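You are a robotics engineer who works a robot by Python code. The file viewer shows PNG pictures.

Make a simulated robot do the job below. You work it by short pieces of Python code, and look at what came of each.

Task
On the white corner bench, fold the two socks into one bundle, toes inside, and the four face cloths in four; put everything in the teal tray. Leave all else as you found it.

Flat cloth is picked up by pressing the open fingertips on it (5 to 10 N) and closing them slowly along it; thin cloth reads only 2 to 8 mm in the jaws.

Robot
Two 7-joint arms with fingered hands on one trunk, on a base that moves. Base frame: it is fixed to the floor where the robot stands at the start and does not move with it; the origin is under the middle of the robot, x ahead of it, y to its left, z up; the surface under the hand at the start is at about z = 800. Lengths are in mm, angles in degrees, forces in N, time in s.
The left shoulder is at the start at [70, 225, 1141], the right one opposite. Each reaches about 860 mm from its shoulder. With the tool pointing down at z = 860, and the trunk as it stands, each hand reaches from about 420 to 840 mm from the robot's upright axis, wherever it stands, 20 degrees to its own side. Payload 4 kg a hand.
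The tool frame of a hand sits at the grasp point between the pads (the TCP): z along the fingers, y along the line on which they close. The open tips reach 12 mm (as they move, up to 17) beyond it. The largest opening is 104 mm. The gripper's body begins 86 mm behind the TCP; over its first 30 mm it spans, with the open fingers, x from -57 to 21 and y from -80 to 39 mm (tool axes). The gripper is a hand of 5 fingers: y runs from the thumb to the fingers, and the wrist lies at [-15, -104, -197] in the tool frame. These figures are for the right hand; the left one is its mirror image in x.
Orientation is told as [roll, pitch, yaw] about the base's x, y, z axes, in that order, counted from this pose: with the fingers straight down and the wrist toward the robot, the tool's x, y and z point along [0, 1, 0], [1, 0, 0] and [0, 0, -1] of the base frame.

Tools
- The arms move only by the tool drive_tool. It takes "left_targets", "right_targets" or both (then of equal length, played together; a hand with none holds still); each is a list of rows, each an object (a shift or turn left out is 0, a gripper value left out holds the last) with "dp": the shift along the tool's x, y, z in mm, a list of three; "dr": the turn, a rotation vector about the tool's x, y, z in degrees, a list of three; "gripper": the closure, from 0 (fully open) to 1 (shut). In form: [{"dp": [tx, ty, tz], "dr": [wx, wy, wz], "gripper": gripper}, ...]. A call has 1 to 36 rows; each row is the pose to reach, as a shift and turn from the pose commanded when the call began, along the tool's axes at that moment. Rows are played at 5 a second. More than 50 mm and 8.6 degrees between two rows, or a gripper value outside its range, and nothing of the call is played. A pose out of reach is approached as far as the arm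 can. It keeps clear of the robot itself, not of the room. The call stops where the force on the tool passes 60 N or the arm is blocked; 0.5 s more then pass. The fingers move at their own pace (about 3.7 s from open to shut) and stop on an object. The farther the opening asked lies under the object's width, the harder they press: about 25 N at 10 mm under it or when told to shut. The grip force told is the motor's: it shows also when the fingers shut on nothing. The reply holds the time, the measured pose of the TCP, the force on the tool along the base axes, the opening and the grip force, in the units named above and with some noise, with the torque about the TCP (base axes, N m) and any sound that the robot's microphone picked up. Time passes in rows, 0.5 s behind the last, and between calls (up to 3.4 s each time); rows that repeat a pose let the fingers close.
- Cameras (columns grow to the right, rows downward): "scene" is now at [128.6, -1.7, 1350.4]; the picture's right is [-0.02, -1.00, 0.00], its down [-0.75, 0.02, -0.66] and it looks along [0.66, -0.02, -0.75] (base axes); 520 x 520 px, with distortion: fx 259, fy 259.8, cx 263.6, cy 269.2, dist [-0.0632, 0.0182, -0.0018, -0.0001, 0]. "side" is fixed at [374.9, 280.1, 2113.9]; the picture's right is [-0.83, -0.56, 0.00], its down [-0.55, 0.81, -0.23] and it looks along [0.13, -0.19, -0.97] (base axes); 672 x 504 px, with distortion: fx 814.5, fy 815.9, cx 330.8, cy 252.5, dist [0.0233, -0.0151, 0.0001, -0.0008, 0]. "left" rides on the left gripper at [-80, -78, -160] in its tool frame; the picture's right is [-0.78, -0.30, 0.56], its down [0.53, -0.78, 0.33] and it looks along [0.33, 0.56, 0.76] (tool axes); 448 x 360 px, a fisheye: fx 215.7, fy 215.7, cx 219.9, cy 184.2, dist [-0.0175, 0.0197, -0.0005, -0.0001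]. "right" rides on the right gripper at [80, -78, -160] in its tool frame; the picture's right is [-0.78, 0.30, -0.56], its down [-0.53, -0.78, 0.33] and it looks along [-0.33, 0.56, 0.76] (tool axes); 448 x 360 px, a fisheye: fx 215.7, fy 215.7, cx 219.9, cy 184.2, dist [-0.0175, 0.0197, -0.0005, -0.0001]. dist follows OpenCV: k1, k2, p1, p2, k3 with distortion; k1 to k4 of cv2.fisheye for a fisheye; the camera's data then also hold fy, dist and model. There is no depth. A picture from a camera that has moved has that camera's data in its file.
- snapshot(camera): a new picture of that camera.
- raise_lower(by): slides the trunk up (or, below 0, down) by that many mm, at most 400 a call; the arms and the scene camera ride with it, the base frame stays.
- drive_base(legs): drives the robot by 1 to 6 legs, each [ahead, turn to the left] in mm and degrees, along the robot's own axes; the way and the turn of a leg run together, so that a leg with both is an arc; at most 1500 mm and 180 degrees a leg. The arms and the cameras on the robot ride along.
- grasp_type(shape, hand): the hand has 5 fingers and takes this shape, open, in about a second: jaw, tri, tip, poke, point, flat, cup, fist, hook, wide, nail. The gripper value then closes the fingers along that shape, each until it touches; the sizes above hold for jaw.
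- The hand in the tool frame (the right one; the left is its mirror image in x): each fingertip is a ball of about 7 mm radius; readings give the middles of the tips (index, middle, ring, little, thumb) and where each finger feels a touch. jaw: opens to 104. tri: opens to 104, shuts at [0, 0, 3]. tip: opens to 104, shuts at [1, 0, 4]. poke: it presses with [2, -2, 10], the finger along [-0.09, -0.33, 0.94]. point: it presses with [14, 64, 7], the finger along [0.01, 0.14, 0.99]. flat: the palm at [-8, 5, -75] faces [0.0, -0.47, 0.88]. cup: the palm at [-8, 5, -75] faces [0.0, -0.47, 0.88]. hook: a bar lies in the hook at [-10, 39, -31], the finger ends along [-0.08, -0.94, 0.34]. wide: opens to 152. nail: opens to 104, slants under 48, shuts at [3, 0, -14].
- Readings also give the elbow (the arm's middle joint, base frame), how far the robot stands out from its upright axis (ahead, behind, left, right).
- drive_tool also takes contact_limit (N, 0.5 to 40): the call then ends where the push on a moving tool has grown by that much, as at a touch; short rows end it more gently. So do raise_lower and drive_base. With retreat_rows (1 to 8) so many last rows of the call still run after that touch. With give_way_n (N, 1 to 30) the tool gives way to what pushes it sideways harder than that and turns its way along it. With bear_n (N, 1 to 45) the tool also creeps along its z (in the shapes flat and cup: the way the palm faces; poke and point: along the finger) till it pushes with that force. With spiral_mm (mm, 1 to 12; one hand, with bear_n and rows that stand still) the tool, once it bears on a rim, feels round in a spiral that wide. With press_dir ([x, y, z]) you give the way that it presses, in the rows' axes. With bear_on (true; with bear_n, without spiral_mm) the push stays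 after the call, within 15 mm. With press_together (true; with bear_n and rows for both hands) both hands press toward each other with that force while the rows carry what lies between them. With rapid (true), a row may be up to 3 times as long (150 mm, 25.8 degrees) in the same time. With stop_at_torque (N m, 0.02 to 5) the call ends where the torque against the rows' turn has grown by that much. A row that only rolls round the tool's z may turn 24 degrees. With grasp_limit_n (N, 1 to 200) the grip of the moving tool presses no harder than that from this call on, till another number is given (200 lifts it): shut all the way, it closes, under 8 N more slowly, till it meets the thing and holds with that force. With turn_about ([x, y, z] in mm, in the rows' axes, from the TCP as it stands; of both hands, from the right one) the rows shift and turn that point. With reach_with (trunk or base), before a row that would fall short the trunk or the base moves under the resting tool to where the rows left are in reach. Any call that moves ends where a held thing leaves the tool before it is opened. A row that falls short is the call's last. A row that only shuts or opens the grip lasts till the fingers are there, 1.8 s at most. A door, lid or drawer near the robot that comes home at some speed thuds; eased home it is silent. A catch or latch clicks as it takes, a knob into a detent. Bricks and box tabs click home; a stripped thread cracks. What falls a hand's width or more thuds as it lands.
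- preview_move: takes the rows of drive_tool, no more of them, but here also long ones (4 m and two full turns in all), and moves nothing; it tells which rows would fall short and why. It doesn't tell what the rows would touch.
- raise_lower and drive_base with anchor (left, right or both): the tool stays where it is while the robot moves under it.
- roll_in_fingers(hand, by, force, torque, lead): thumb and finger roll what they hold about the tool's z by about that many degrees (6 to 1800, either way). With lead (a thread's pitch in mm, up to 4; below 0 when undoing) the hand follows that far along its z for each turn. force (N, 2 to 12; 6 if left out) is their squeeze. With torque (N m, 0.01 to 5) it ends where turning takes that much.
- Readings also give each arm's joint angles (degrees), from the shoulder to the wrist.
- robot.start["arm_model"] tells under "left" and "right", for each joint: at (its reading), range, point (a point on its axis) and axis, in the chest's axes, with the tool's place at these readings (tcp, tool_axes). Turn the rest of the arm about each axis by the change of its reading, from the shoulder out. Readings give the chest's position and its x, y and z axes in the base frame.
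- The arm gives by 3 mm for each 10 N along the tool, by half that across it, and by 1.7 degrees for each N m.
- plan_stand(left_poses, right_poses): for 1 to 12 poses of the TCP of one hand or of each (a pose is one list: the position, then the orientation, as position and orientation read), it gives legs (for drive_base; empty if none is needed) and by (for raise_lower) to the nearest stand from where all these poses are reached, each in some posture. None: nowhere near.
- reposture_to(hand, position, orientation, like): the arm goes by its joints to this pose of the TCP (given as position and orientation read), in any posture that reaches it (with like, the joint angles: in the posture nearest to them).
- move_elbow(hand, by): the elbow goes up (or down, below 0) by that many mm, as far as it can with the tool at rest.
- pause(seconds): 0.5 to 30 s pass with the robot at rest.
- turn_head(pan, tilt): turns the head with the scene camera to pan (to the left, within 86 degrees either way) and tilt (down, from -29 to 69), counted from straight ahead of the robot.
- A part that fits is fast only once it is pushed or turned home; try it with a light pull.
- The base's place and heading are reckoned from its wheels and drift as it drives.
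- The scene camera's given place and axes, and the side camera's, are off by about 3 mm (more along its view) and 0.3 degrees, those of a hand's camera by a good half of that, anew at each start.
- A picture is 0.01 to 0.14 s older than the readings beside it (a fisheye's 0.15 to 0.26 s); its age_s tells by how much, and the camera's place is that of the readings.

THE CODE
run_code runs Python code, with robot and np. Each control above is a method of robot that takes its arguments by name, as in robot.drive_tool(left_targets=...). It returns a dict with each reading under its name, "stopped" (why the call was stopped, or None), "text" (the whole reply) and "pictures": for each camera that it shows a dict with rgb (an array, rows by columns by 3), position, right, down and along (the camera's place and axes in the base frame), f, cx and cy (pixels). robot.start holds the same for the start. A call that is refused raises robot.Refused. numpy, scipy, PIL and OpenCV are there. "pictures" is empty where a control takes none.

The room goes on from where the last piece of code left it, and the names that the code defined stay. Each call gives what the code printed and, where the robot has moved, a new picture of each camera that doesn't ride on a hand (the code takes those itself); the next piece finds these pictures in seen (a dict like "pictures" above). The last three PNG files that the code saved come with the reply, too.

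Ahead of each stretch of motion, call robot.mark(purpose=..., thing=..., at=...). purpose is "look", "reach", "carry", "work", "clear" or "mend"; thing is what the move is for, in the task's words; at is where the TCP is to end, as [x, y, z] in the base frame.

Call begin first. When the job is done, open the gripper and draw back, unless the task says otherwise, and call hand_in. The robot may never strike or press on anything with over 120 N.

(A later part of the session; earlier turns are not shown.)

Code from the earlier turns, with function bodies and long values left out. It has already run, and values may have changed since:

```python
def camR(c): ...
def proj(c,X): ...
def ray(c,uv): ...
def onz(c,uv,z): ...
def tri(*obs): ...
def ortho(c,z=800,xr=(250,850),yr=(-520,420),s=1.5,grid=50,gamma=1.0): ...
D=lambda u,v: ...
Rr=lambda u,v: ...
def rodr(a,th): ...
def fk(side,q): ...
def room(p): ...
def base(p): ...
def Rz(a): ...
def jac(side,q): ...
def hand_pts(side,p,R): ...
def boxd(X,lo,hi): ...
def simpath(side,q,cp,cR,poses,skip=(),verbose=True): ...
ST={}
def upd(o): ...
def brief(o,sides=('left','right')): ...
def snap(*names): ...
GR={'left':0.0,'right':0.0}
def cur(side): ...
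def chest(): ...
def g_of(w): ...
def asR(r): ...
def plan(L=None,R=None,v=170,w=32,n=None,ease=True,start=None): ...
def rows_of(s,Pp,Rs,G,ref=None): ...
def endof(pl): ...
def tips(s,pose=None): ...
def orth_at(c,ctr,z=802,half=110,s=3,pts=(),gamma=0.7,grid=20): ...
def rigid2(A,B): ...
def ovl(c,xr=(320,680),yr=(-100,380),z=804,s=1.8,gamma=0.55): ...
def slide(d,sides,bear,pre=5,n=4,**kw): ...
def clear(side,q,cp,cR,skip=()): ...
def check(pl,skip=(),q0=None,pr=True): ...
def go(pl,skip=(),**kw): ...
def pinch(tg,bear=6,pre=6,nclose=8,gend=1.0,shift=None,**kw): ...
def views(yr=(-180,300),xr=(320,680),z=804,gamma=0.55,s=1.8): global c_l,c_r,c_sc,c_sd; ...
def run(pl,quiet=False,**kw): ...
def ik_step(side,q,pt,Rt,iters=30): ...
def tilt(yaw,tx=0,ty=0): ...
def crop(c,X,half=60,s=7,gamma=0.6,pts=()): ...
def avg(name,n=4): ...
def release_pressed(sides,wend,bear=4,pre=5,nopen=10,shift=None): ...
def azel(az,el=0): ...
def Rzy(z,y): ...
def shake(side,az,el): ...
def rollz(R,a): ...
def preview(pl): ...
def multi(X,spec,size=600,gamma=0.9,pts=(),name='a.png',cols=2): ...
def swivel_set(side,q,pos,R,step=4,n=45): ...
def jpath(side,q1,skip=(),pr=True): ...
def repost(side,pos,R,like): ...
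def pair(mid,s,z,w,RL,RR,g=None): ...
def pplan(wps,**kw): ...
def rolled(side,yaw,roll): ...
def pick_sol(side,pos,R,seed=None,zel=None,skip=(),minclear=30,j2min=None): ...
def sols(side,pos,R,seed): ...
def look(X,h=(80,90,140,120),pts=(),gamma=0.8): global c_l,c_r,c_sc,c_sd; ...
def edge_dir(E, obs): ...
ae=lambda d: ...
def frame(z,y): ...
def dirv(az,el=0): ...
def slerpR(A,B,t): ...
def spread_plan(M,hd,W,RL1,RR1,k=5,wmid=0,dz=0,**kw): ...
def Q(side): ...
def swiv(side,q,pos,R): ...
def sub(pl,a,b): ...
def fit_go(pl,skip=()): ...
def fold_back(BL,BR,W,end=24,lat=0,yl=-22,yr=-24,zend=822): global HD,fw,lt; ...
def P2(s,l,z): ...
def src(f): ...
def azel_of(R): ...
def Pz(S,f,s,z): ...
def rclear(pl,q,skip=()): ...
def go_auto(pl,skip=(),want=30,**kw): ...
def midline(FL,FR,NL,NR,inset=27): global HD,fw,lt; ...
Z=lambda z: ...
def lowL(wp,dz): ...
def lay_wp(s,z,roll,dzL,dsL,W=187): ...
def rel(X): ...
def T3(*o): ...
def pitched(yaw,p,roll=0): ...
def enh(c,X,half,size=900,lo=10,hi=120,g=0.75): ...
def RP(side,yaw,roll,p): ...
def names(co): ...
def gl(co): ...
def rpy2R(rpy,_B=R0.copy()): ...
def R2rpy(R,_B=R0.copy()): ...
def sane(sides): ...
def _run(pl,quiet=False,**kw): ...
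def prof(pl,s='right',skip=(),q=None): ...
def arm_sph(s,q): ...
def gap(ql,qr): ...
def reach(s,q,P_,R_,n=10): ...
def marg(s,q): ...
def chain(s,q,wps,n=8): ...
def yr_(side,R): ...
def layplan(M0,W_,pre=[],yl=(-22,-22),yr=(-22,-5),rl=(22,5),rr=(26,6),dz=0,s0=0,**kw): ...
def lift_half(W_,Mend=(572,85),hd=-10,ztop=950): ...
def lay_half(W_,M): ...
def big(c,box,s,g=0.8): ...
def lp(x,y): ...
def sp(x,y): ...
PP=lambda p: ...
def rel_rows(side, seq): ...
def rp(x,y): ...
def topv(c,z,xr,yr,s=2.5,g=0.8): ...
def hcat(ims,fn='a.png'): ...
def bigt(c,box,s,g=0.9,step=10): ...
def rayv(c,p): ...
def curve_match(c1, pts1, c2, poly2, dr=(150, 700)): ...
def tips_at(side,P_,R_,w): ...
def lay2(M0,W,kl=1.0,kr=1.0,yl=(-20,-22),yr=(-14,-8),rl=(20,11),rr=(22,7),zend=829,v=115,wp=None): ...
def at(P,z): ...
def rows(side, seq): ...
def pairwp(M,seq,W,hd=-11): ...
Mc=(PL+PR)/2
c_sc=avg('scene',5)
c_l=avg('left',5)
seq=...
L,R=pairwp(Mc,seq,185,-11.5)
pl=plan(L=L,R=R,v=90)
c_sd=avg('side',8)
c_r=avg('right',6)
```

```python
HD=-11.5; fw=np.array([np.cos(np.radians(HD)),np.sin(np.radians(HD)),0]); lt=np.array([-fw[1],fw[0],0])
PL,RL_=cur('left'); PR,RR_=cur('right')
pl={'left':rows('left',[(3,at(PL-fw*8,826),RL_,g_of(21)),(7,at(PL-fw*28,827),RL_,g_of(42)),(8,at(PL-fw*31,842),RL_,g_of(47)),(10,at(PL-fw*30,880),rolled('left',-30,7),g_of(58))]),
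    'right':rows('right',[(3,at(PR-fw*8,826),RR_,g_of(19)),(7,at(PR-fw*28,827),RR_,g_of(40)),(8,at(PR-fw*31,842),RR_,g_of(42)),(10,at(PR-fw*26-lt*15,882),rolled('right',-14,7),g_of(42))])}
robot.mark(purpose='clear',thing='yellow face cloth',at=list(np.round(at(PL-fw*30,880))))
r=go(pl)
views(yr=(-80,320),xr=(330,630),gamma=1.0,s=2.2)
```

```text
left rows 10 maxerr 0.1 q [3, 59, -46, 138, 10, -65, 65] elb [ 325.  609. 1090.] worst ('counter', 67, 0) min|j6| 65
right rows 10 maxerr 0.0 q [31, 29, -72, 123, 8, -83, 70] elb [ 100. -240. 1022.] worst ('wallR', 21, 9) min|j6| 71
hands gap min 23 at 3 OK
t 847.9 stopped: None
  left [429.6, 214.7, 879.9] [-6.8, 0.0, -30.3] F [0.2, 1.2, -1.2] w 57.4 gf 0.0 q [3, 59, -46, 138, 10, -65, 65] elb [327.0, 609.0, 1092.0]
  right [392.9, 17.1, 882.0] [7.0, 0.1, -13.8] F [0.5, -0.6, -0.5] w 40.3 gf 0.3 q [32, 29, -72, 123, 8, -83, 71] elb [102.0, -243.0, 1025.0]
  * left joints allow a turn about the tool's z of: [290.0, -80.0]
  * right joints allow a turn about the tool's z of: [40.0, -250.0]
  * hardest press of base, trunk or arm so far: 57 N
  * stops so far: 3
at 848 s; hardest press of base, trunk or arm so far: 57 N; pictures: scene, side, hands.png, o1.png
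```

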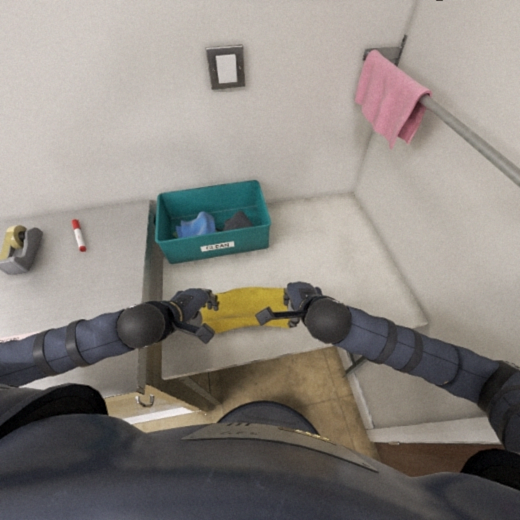

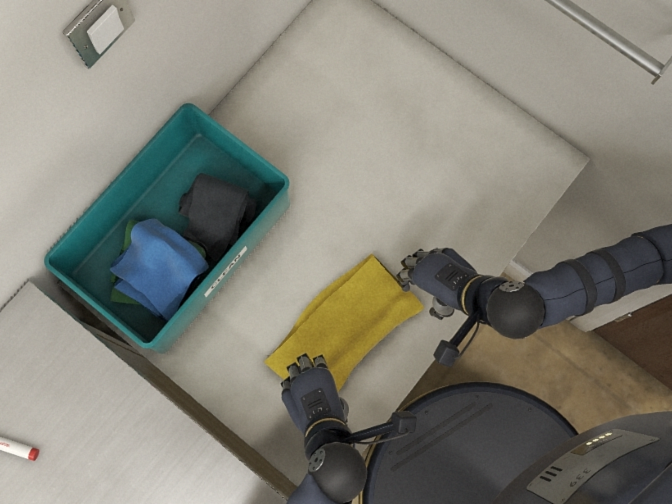

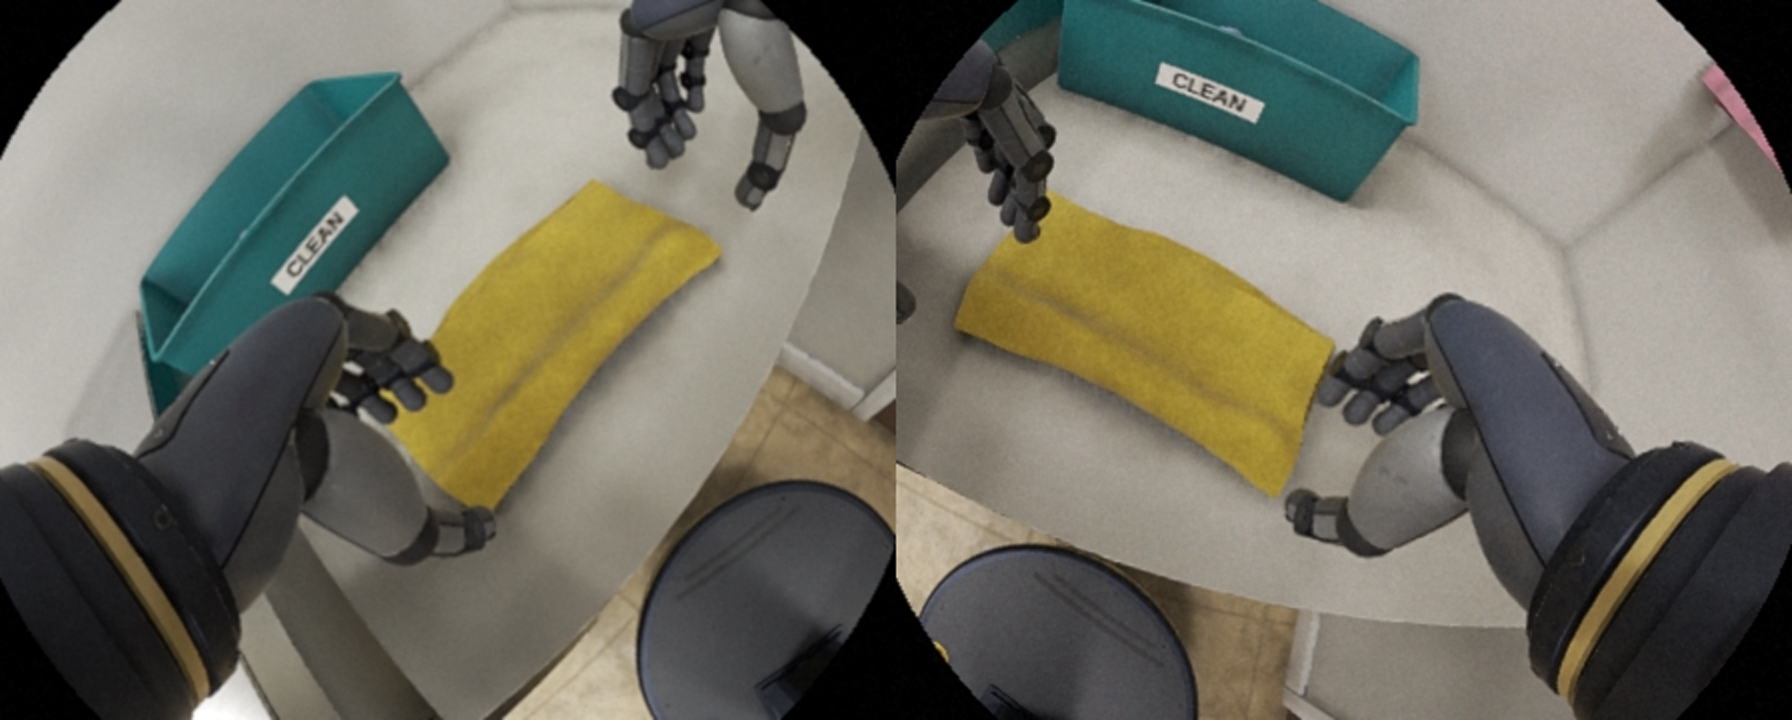

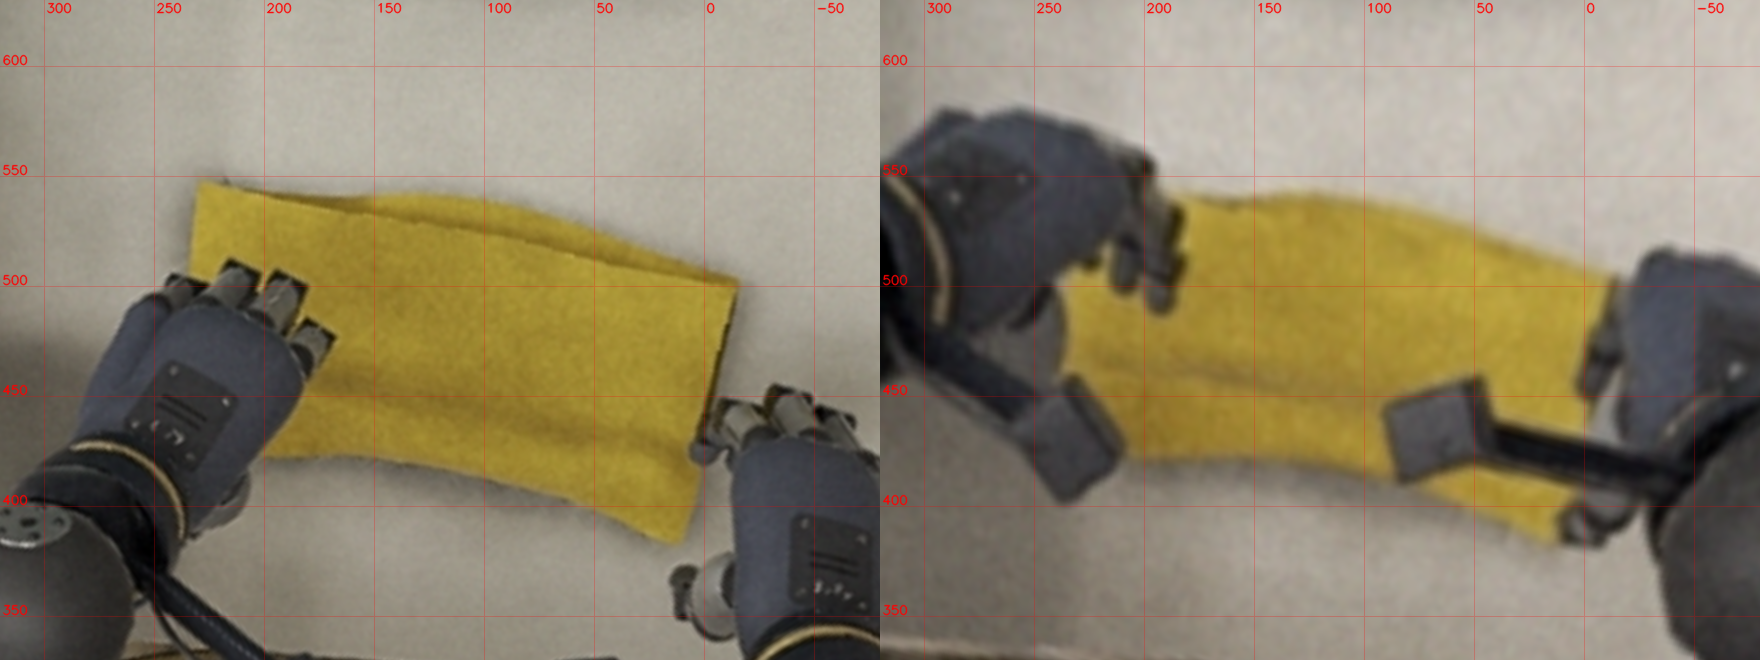

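```python
print('near-left',np.round(onz(c_l,(247,255),812)),'near-right',np.round(onz(c_r,(191,248),810)))
T2=np.array([470,123.5,0.]); RL2=rolled('left',-100.5,3)
Rs0=cur('right')[1]; Rs1=shake('right',16,-26)
Lw=[((444,188,884),rolled('left',-52,6),g_of(72)),((460,152,878),rolled('left',-79,4),g_of(87)),(at(T2,856),rolled('left',-96,3),g_of(97)),(at(T2,836),RL2,g_of(100))]
Rw=[((425,-50,915),slerpR(Rs0,Rs1,0.3),g_of(38)),((470,-115,965),slerpR(Rs0,Rs1,0.6),g_of(35)),((515,-165,1015),slerpR(Rs0,Rs1,0.85),g_of(32)),((545,-190,1050),Rs1,g_of(30))]
pl=plan(L=Lw,R=Rw,v=170,w=38)
check(pl); prof(pl,'right')
```

```text
near-left [420. 233. 812.] near-right [380.  13. 810.]
left rows 13 maxerr 0.1 q [39, 47, -68, 104, 76, -49, -32] elb [ 428.  514. 1092.] worst ('counter', 95, 12) min|j6| 48
right rows 13 maxerr 0.2 q [24, 30, -35, 116, -8, -63, 122] elb [  67. -241. 1013.] worst ('wallR', -23, 5) min|j6| 61
hands gap min 62 at 0 NOT OK
[('wallR', 18), ('wallR', 13), ('wallR', 3), ('wallR', -8), ('wallR', -16), ('wallR', -20), ('wallR', -23), ('wallR', -22), ('wallR', -20), ('wallR', -15), ('wallR', -7), ('wallR', 4), ('wallR', 13), ('wallR', 17)]
at 848 s; hardest press of base, trunk or arm so far: 57 N; pictures: none, as the robot has not moved
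```

```python
import io,contextlib,itertools
def minclear(pl,side):
    cp_,cR_=chest(); q=np.array(ST[side+'_joint angles'],float); worst=(None,1e9); em=0; j6=[]
    Pp,Rs,G=pl[side]
    for p,R_ in zip(Pp,Rs):
        q,e=reach(side,q,p,R_,3); em=max(em,e); c=clear(side,q,cp_,cR_); j6.append(abs(q[5]))
        if c[1]<worst[1]: worst=c[:2]
    return worst,round(float(em),1),np.round(q),round(max(j6))
best=[]
for Rmid in ('a','b','c'):
  for w1,w2,w3 in [((440,-20,905),(500,-60,950),(540,-130,1005)),((460,-30,900),(530,-80,940),(555,-140,995)),((420,-30,915),(470,-80,960),(520,-140,1010))]:
    if Rmid=='a': Rm=[slerpR(Rs0,Rs1,f) for f in (.3,.6,.85)]
    elif Rmid=='b': Rm=[rolled('right',-38,12),shake('right',14,-58),shake('right',12,-38)]
    else: Rm=[rolled('right',-42,8),shake('right',8,-62),shake('right',6,-40)]
    Rw=[(w1,Rm[0],g_of(38)),(w2,Rm[1],g_of(35)),(w3,Rm[2],g_of(32)),((545,-190,1050),Rs1,g_of(30))]
    p_=plan(L=Lw,R=Rw,v=170,w=38)
    print(Rmid,w1,len(p_['right'][0]),minclear(p_,'right'))
```

```text
a (440, -20, 905) 14 (('wallR', 9), 0.2, array([ 23.,  29., -34., 116.,  -8., -63., 121.]), 82)
a (460, -30, 900) 14 (('wallR', 9), 0.2, array([ 22.,  29., -33., 116.,  -8., -63., 120.]), 81)
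a (420, -30, 915) 14 (('wallR', -7), 0.2, array([ 24.,  30., -35., 116.,  -8., -63., 122.]), 82)
b (440, -20, 905) 16 (('wallR', 5), 0.2, array([ 26.,  33., -38., 116.,  -8., -64., 125.]), 100)
b (460, -30, 900) 16 (('wallR', 6), 0.2, array([ 25.,  32., -38., 116.,  -8., -64., 125.]), 96)
b (420, -30, 915) 16 (('wallR', 4), 0.2, array([ 26.,  33., -39., 116.,  -8., -64., 126.]), 103)
c (440, -20, 905) 17 (('wallR', 0), 0.1, array([ 26.,  34., -40., 116.,  -8., -64., 127.]), 108)
c (460, -30, 900) 17 (('wallR', 0), 0.2, array([ 26.,  34., -40., 116.,  -8., -64., 127.]), 102)
c (420, -30, 915) 17 (('wallR', 0), 0.1, array([ 27.,  34., -40., 116.,  -8., -64., 127.]), 110)
at 848 s; hardest press of base, trunk or arm so far: 57 N; pictures: none, as the robot has not moved
```

```python
Rm=[slerpR(Rs0,Rs1,f) for f in (.3,.62,.88)]
Rw=[((458,-32,902),Rm[0],g_of(38)),((535,-72,942),Rm[1],g_of(35)),((562,-135,997),Rm[2],g_of(32)),((552,-190,1050),Rs1,g_of(30))]
pl=plan(L=Lw,R=Rw,v=170,w=38)
ck=check(pl); prof(pl,'right')
assert ck['ok']
robot.mark(purpose='reach',thing='yellow face cloth',at=[470,123.5,836])
r=go(pl)
c_sd=avg('side'); c_sc=avg('scene'); c_l=avg('left')
hcat([topv(c_l,808,(360,580),(-40,280),2.6,1.0),topv(c_sc,808,(360,580),(-40,280),2.6,1.0)],'a.png')
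print(np.round(tips('left')))
```

```text
left rows 14 maxerr 0.1 q [39, 47, -68, 104, 76, -49, -32] elb [ 428.  514. 1092.] worst ('counter', 95, 13) min|j6| 48
right rows 14 maxerr 0.2 q [23, 28, -33, 115, -8, -63, 119] elb [  73. -230. 1006.] worst ('wallR', 7, 2) min|j6| 60
hands gap min 60 at 0 OK
[('wallR', 18), ('wallR', 15), ('wallR', 11), ('wallR', 7), ('wallR', 7), ('wallR', 11), ('wallR', 20), ('wallR', 30), ('wallR', 38), ('wallR', 42), ('wallR', 45), ('wallR', 44), ('wallR', 37), ('wallR', 32), ('wallR', 29)]
left rows 14 maxerr 0.1 q [39, 47, -68, 104, 76, -49, -32] elb [ 428.  514. 1092.] worst ('counter', 95, 13) min|j6| 48
right rows 14 maxerr 0.2 q [23, 28, -33, 115, -8, -63, 119] elb [  73. -230. 1006.] worst ('wallR', 7, 2) min|j6| 60
hands gap min 60 at 0 OK
t 851.0 stopped: None
  left [470.4, 122.9, 835.8] [-3.2, -0.1, -100.4] F [-0.8, 1.2, 0.5] w 96.6 gf 0.0 q [38, 47, -66, 104, 76, -50, -33] elb [425.0, 513.0, 1089.0]
  right [551.5, -189.9, 1050.7] [64.3, -0.2, -73.9] F [1.5, -1.2, -1.6] w 32.2 gf 0.1 q [23, 28, -34, 115, -9, -62, 120] elb [72.0, -230.0, 1007.0]
  * left joints allow a turn about the tool's z of: [170.0, -140.0]
  * right joints allow a turn about the tool's z of: [110.0, -330.0]
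  * hardest press of base, trunk or arm so far: 57 N
  * stops so far: 3
[[454.  69. 833.]
 [472.  65. 831.]
 [487.  62. 833.]
 [503.  64. 850.]
 [480. 179. 834.]]
at 851 s; hardest press of base, trunk or arm so far: 57 N; pictures: scene, side, a.png
```

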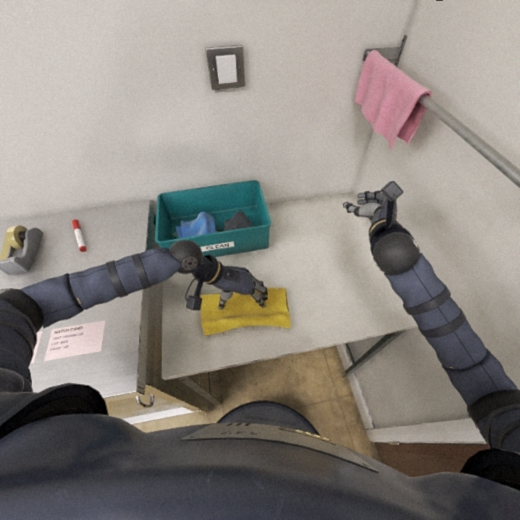

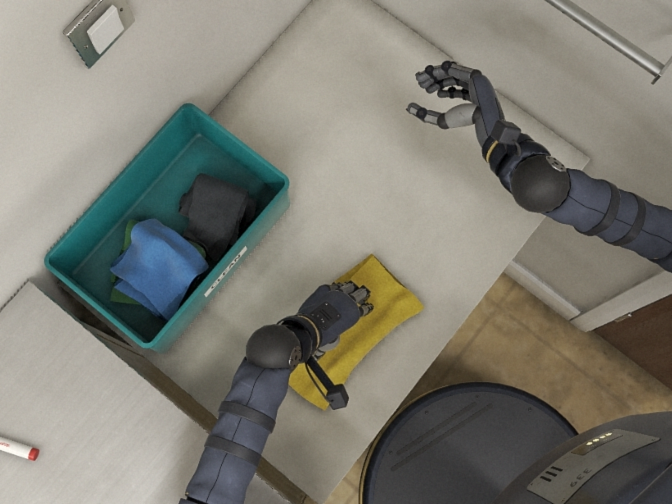

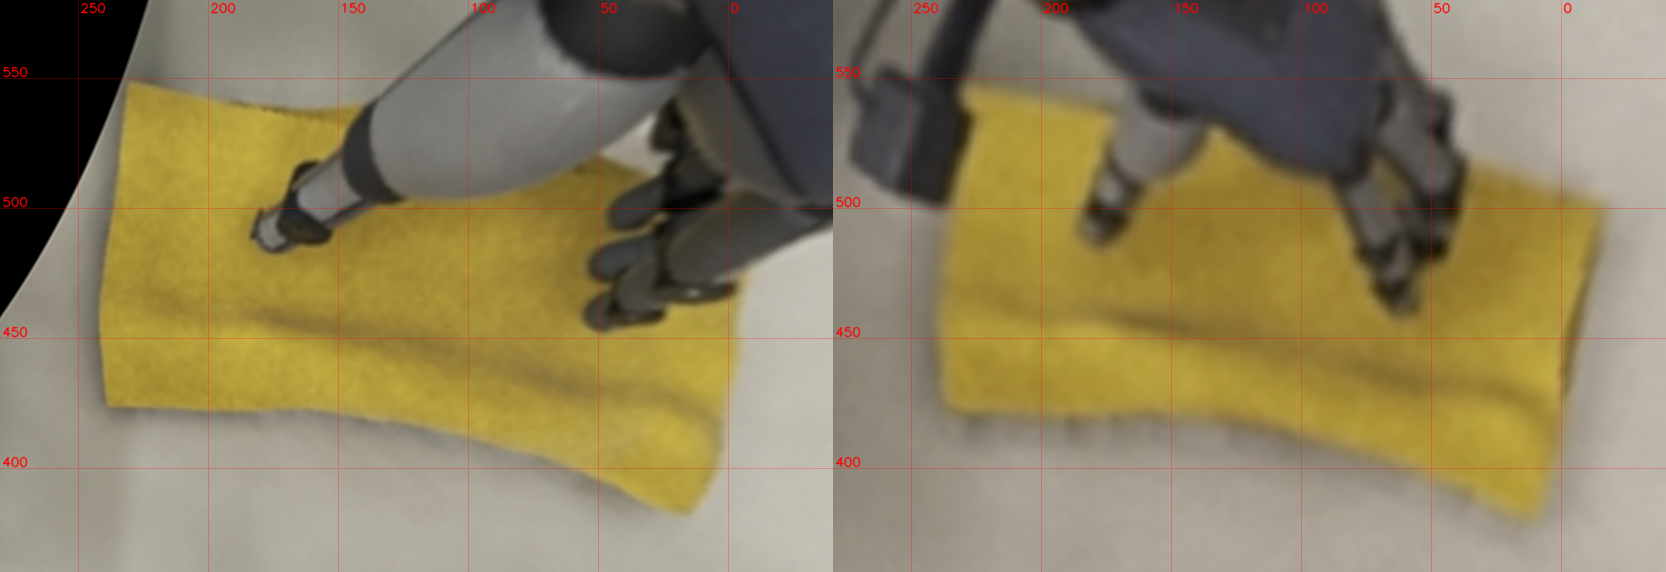

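```python
robot.mark(purpose='work',thing='yellow face cloth',at=[470,123,816])
r=pinch({'left':[470,123,820]},bear=8,pre=6,nclose=18,grasp_limit_n=16)
look((470,122,820),h=(60,100,140,160),gamma=0.95)
```

```text
t 858.7 stopped: None
  left [469.6, 120.8, 815.9] [-2.9, -0.7, -100.4] F [-0.4, -0.3, 9.2] w 18.1 gf 16.2 q [36, 46, -67, 101, 75, -48, -36] elb [421.0, 509.0, 1080.0]
  * left_mean force: [0.39, 0.24, 8.08]
  * right_mean force: [0.68, -1.33, -0.49]
  * left joints allow a turn about the tool's z of: [170.0, -150.0]
  * hardest press of base, trunk or arm so far: 57 N
  * stops so far: 3
at 859 s; hardest press of base, trunk or arm so far: 57 N; pictures: scene, side, a.png
```

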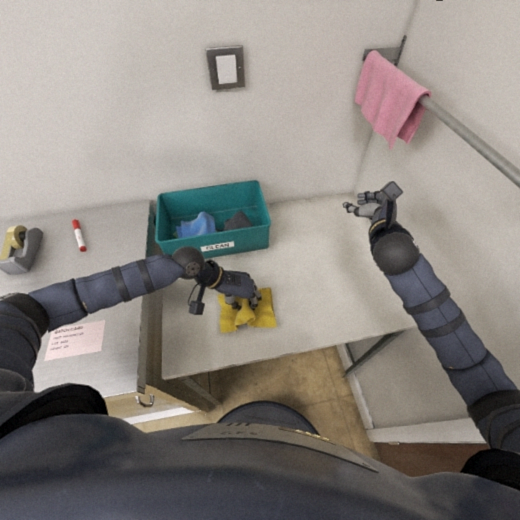

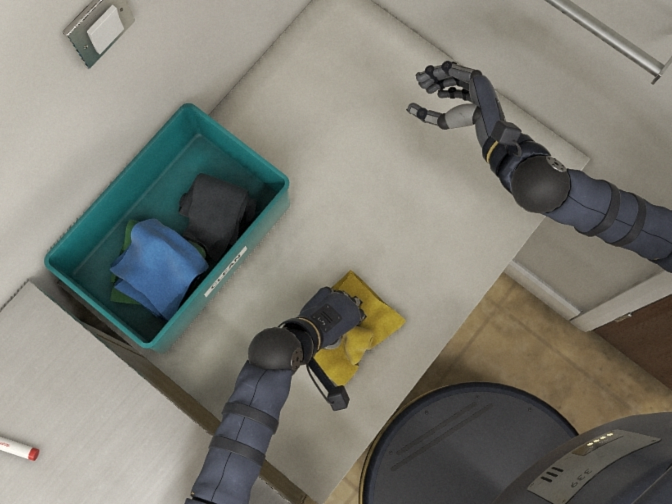

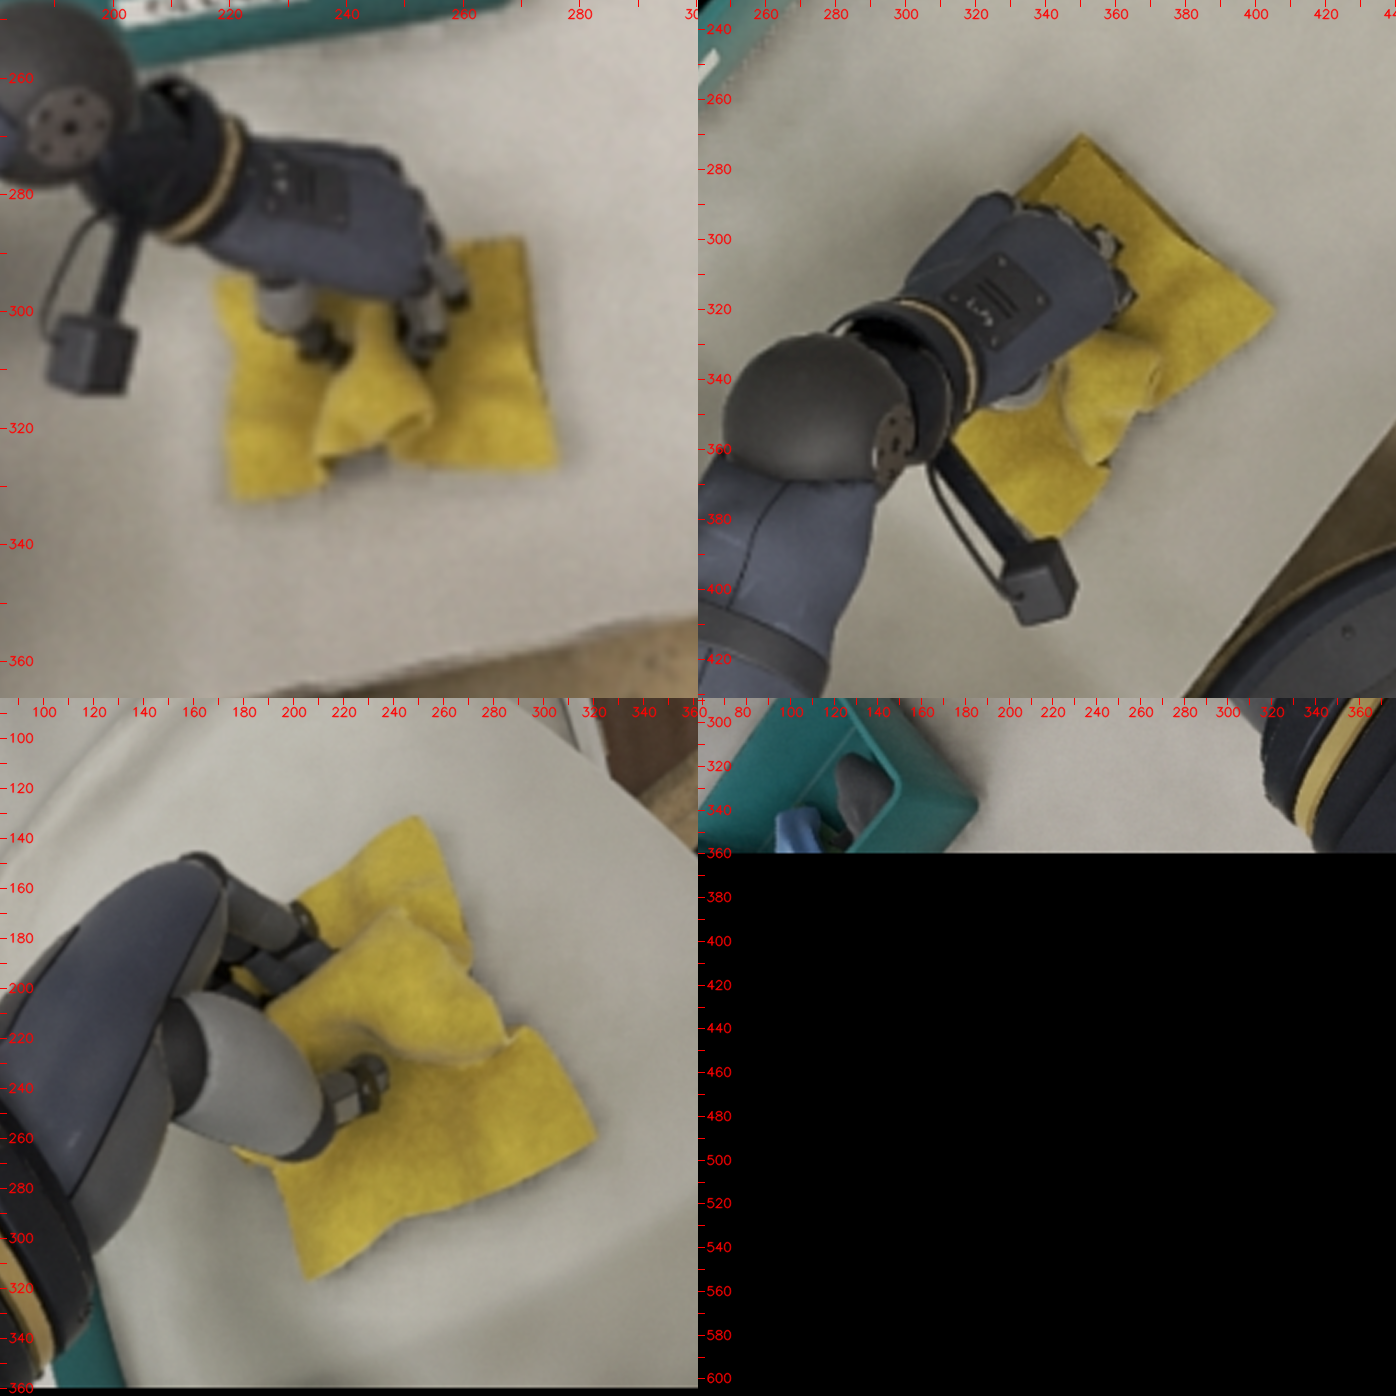

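```python
cp_,cR_=chest(); ql=np.array(ST['left_joint angles'],float)
c_r=avg('right'); c_sc=avg('scene'); c_sd=avg('side')
for P_,p,ro in [((745,66,878),10,7),((745,66,878),15,7),((742,66,878),10,5),((745,80,876),16,6),((750,66,878),10,9),((748,225,1000),38,4)]:
    q,e=reach('left',ql,np.array(P_,float),pitched(-95,p,ro),30); print(P_,p,ro,round(float(e),1),np.round(q),clear('left',q,cp_,cR_))
hcat([bigt(c_sc,(150,175,280,270),7),bigt(c_r,(60,270,200,360),6.5)],'a.png')
```

```text
(745, 66, 878) 10 7 0.0 [ 65.  16. -63.  35.  82. -61. -64.] ('trayR', 30, array([ 493.,  316., 1147.]))
(745, 66, 878) 15 7 0.0 [ 67.  14. -66.  32.  78. -63. -61.] ('trayR', 25, array([ 493.,  299., 1155.]))
(742, 66, 878) 10 5 0.0 [ 66.  15. -63.  32.  83. -63. -65.] ('trayR', 30, array([ 493.,  308., 1151.]))
(745, 80, 876) 16 6 0.0 [ 67.  15. -66.  33.  79. -64. -61.] ('trayR', 37, array([ 494.,  306., 1154.]))
(750, 66, 878) 10 9 0.0 [ 65.  17. -63.  37.  81. -60. -64.] ('trayR', 31, array([ 493.,  320., 1146.]))
(748, 225, 1000) 38 4 0.0 [ 76.  32. -71.  56.  71. -90. -49.] ('trayF', 83, array([ 515.,  396., 1211.]))
at 859 s; hardest press of base, trunk or arm so far: 57 N; pictures: a.png
```

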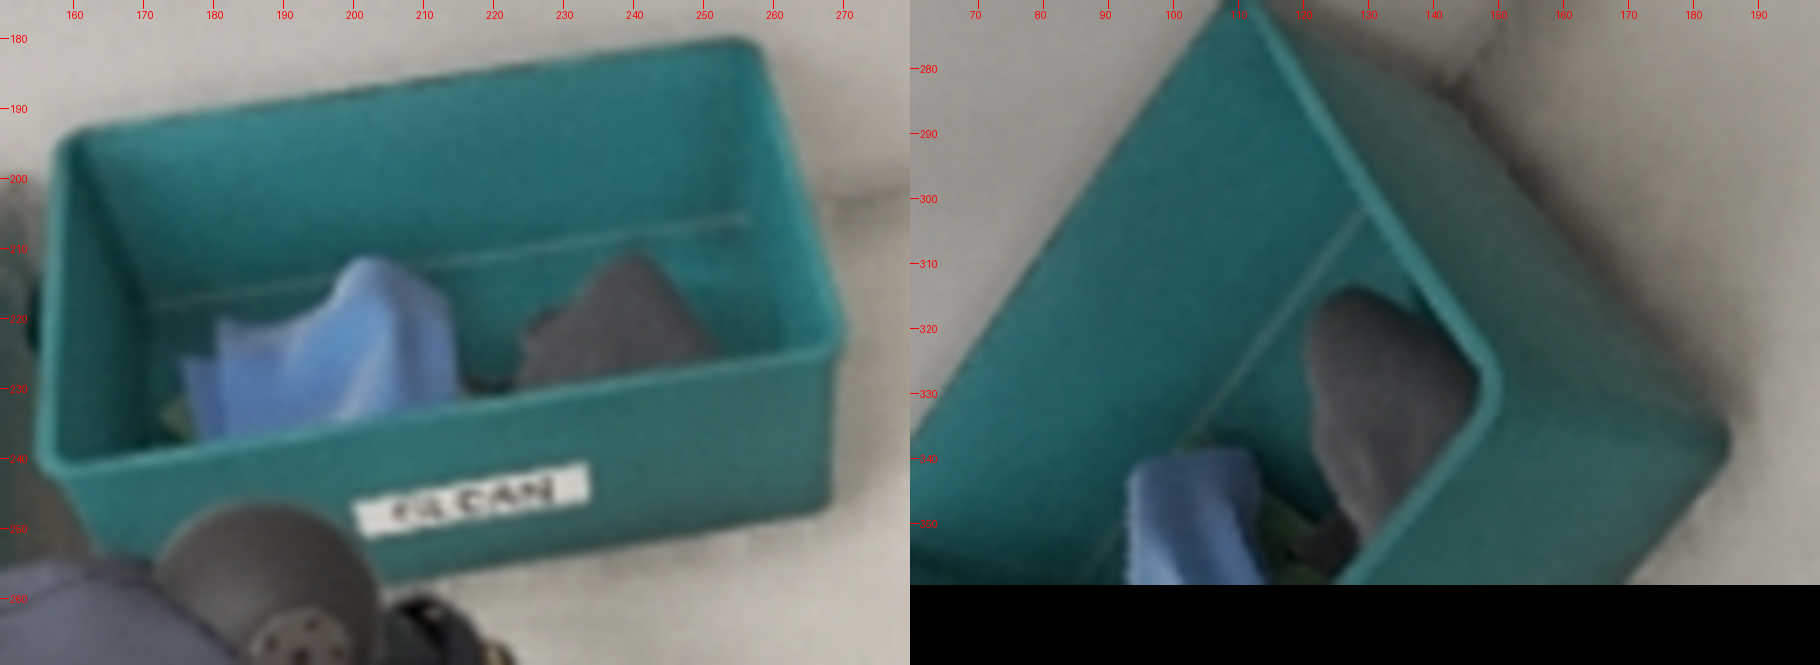

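```python
pb=proj(c_sd,np.array([838,172,850.])); ps=proj(c_sd,np.array([803,50,850.]))
print('blue far top',tri((c_sc,(201.5,211.5)),(c_sd,pb)),tri((c_sc,(201.5,211.5)),(c_r,(94,341))))
print('sock top',tri((c_sc,(239.5,210)),(c_sd,ps)),tri((c_sc,(239.5,210)),(c_r,(126,314))))
Lw=[((472,123,880),rolled('left',-100,3),1.0),((510,140,962),pitched(-98,5,1),1.0),((590,170,1018),pitched(-96,16,3),1.0),((682,205,1045),pitched(-95,28,4),1.0),((742,232,1030),pitched(-95,35,4),1.0),((748,238,1000),pitched(-95,36,4),1.0)]
pl=plan(L=Lw,v=170); check(pl)
```

```text
blue far top (array([835.9, 172.6, 855.8]), [0.0, 0.1]) (array([842.3, 172.8, 852.3]), [0.5, 0.7])
sock top (array([799.1,  50.1, 862.3]), [0.6, 1.3]) (array([816.6,  45.1, 842.8]), [0.7, 1.1])
left rows 16 maxerr 0.2 q [75, 35, -69, 59, 71, -90, -50] elb [ 513.  413. 1207.] worst ('trayF', 82, 15) min|j6| 49
hands gap min 239 at 4 OK
at 859 s; hardest press of base, trunk or arm so far: 57 N; pictures: none, as the robot has not moved
```

```python
Lw=[((472,123,880),rolled('left',-100,3),1.0),((510,136,962),pitched(-98,5,1),1.0),((590,160,1018),pitched(-96,16,3),1.0),((682,190,1045),pitched(-95,28,4),1.0),((741,211,1028),pitched(-95,35,4),1.0),((748,214,990),pitched(-95,36,4),1.0)]
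pl=plan(L=Lw,v=170)
robot.mark(purpose='carry',thing='yellow face cloth',at=[748,214,990])
r=go(pl)
look((750,200,930),h=(55,90,120,120),gamma=0.9)
```

```text
left rows 16 maxerr 0.2 q [75, 31, -70, 55, 71, -89, -49] elb [ 515.  391. 1205.] worst ('trayF', 76, 15) min|j6| 49
hands gap min 236 at 5 OK
t 862.4 stopped: None
  left [748.0, 215.0, 985.3] [4.7, 36.4, -92.2] F [-2.4, 1.3, -0.4] w 11.1 gf 15.8 q [74, 31, -70, 55, 70, -89, -49] elb [515.0, 390.0, 1201.0]
  * left joints allow a turn about the tool's z of: [30.0, -170.0]
  * hardest press of base, trunk or arm so far: 57 N
  * stops so far: 3
at 863 s; hardest press of base, trunk or arm so far: 57 N; pictures: scene, side, a.png
```

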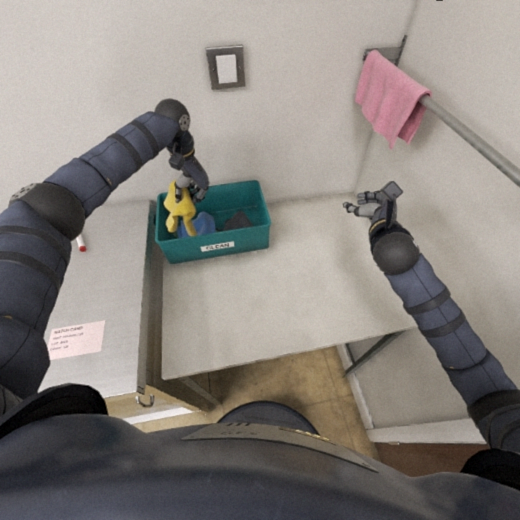

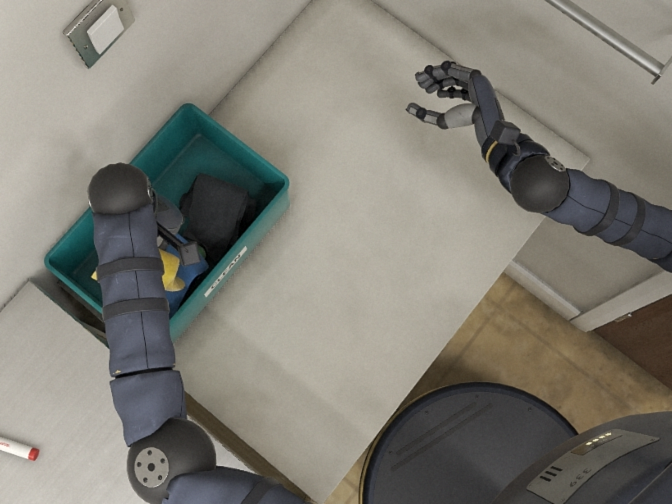

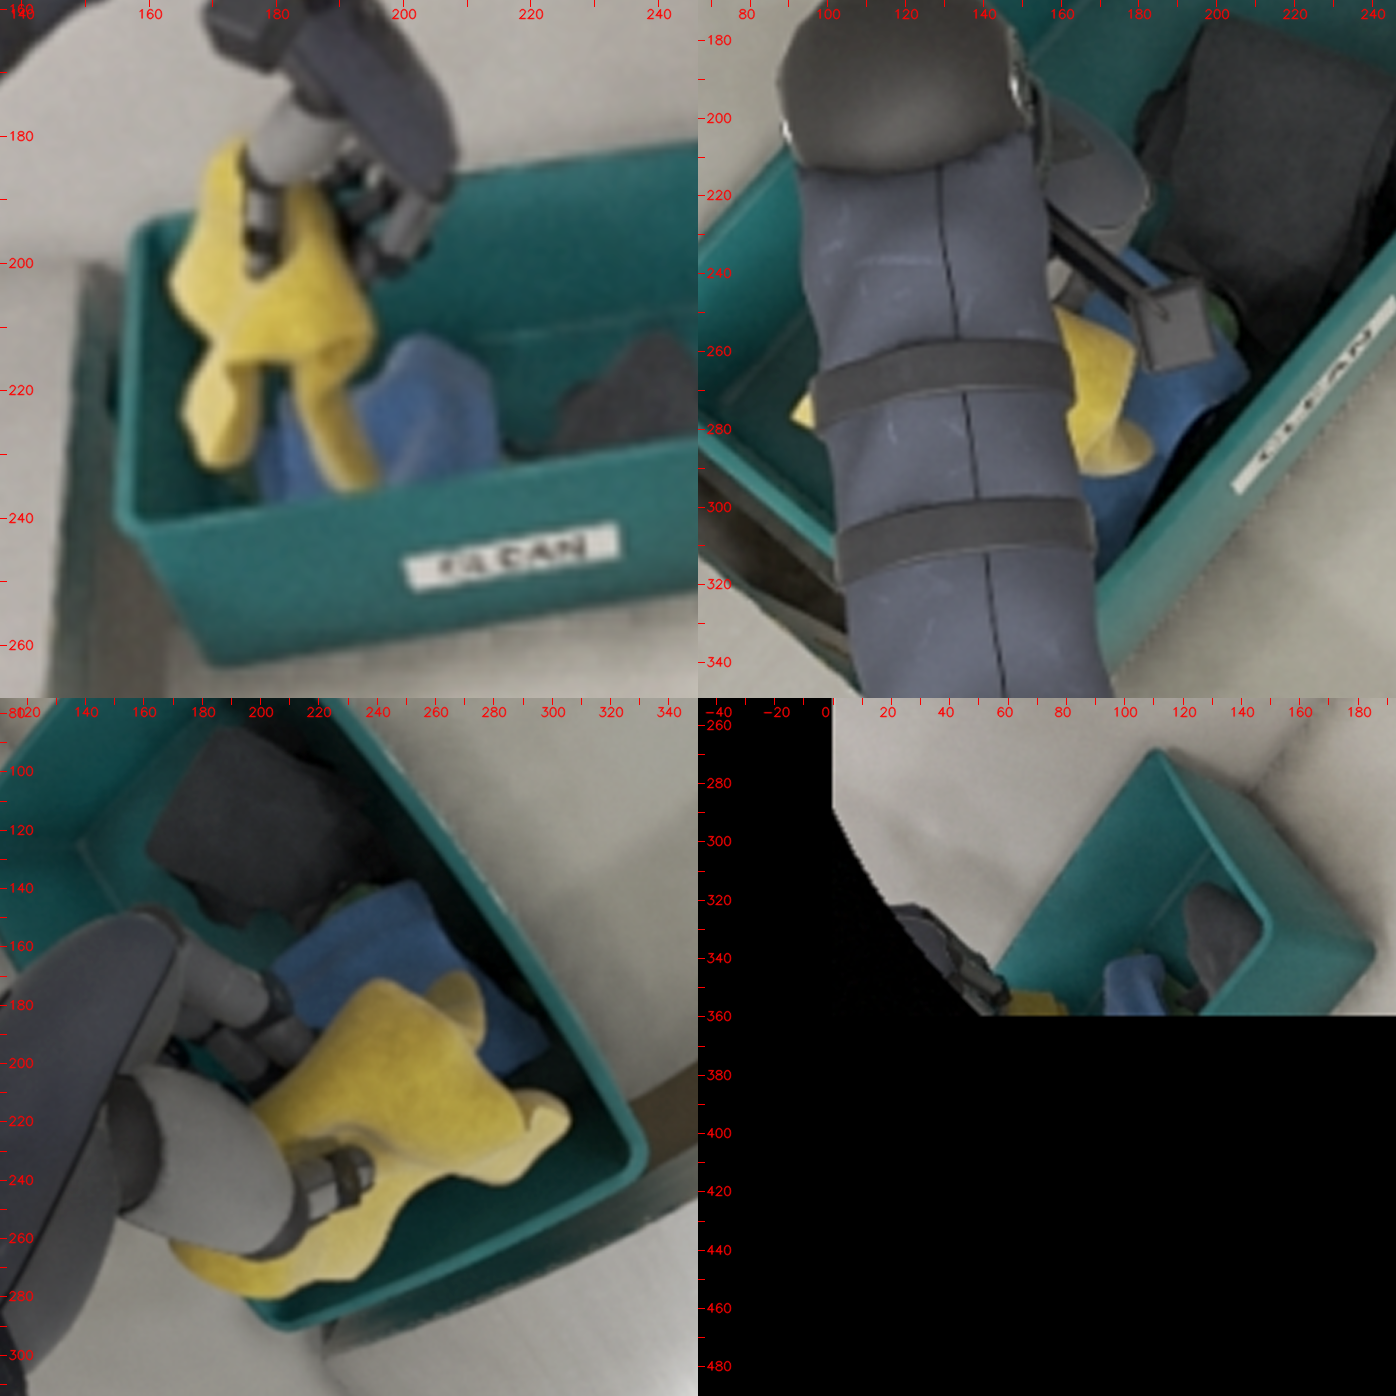

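```python
print(tri((c_sc,(195.5,235)),(c_l,(271,170)),(c_sd,(184,285))), tri((c_sc,(171,232)),(c_l,(304,215))))
Lw=[((748,208,962),pitched(-95,36,4),1.0),((748,180,946),pitched(-95,35,5),1.0),((747,148,926),pitched(-95,32,5),1.0),((746,116,903),pitched(-95,27,6),1.0),((746,94,887),pitched(-95,20,6),1.0)]
pl=plan(L=Lw,v=85); check(pl); prof(pl,'left')
```

```text
(array([704. , 205.9, 889.3]), [0.9, 2.3, 0.5]) (array([697.4, 266.5, 929.3]), [0.4, 1.1])
left rows 11 maxerr 0.1 q [67, 16, -65, 37, 73, -68, -57] elb [ 498.  314. 1156.] worst ('trayF', 47, 9) min|j6| 68
hands gap min 274 at 8 OK
[('trayF', 72), ('trayF', 68), ('trayF', 61), ('trayF', 56), ('trayF', 54), ('trayF', 53), ('trayF', 52), ('trayF', 53), ('trayF', 53), ('trayF', 49), ('trayF', 47), ('trayF', 47)]
at 863 s; hardest press of base, trunk or arm so far: 57 N; pictures: none, as the robot has not moved
```

```python
Lw=[((750,210,962),pitched(-95,36,4),1.0),((750,184,947),pitched(-95,35,5),1.0),((749,150,927),pitched(-95,32,5),1.0),((748,118,904),pitched(-95,27,6),1.0),((747,96,888),pitched(-95,20,6),1.0)]
pl=plan(L=Lw,v=85)
robot.mark(purpose='carry',thing='yellow face cloth',at=[747,96,888])
r=go(pl)
look((750,130,880),h=(55,90,120,120),gamma=0.9)
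```

```text
left rows 11 maxerr 0.2 q [67, 17, -65, 37, 73, -69, -58] elb [ 498.  315. 1156.] worst ('trayF', 48, 10) min|j6| 69
hands gap min 276 at 8 OK
t 866.1 stopped: None
  left [747.2, 95.5, 888.1] [6.7, 20.0, -92.9] F [-1.8, 1.5, -0.3] w 9.6 gf 16.0 q [67, 16, -63, 37, 72, -69, -58] elb [497.0, 315.0, 1154.0]
  * left joints allow a turn about the tool's z of: [10.0, -140.0]
  * hardest press of base, trunk or arm so far: 57 N
  * stops so far: 3
at 866 s; hardest press of base, trunk or arm so far: 57 N; pictures: scene, side, a.png
```

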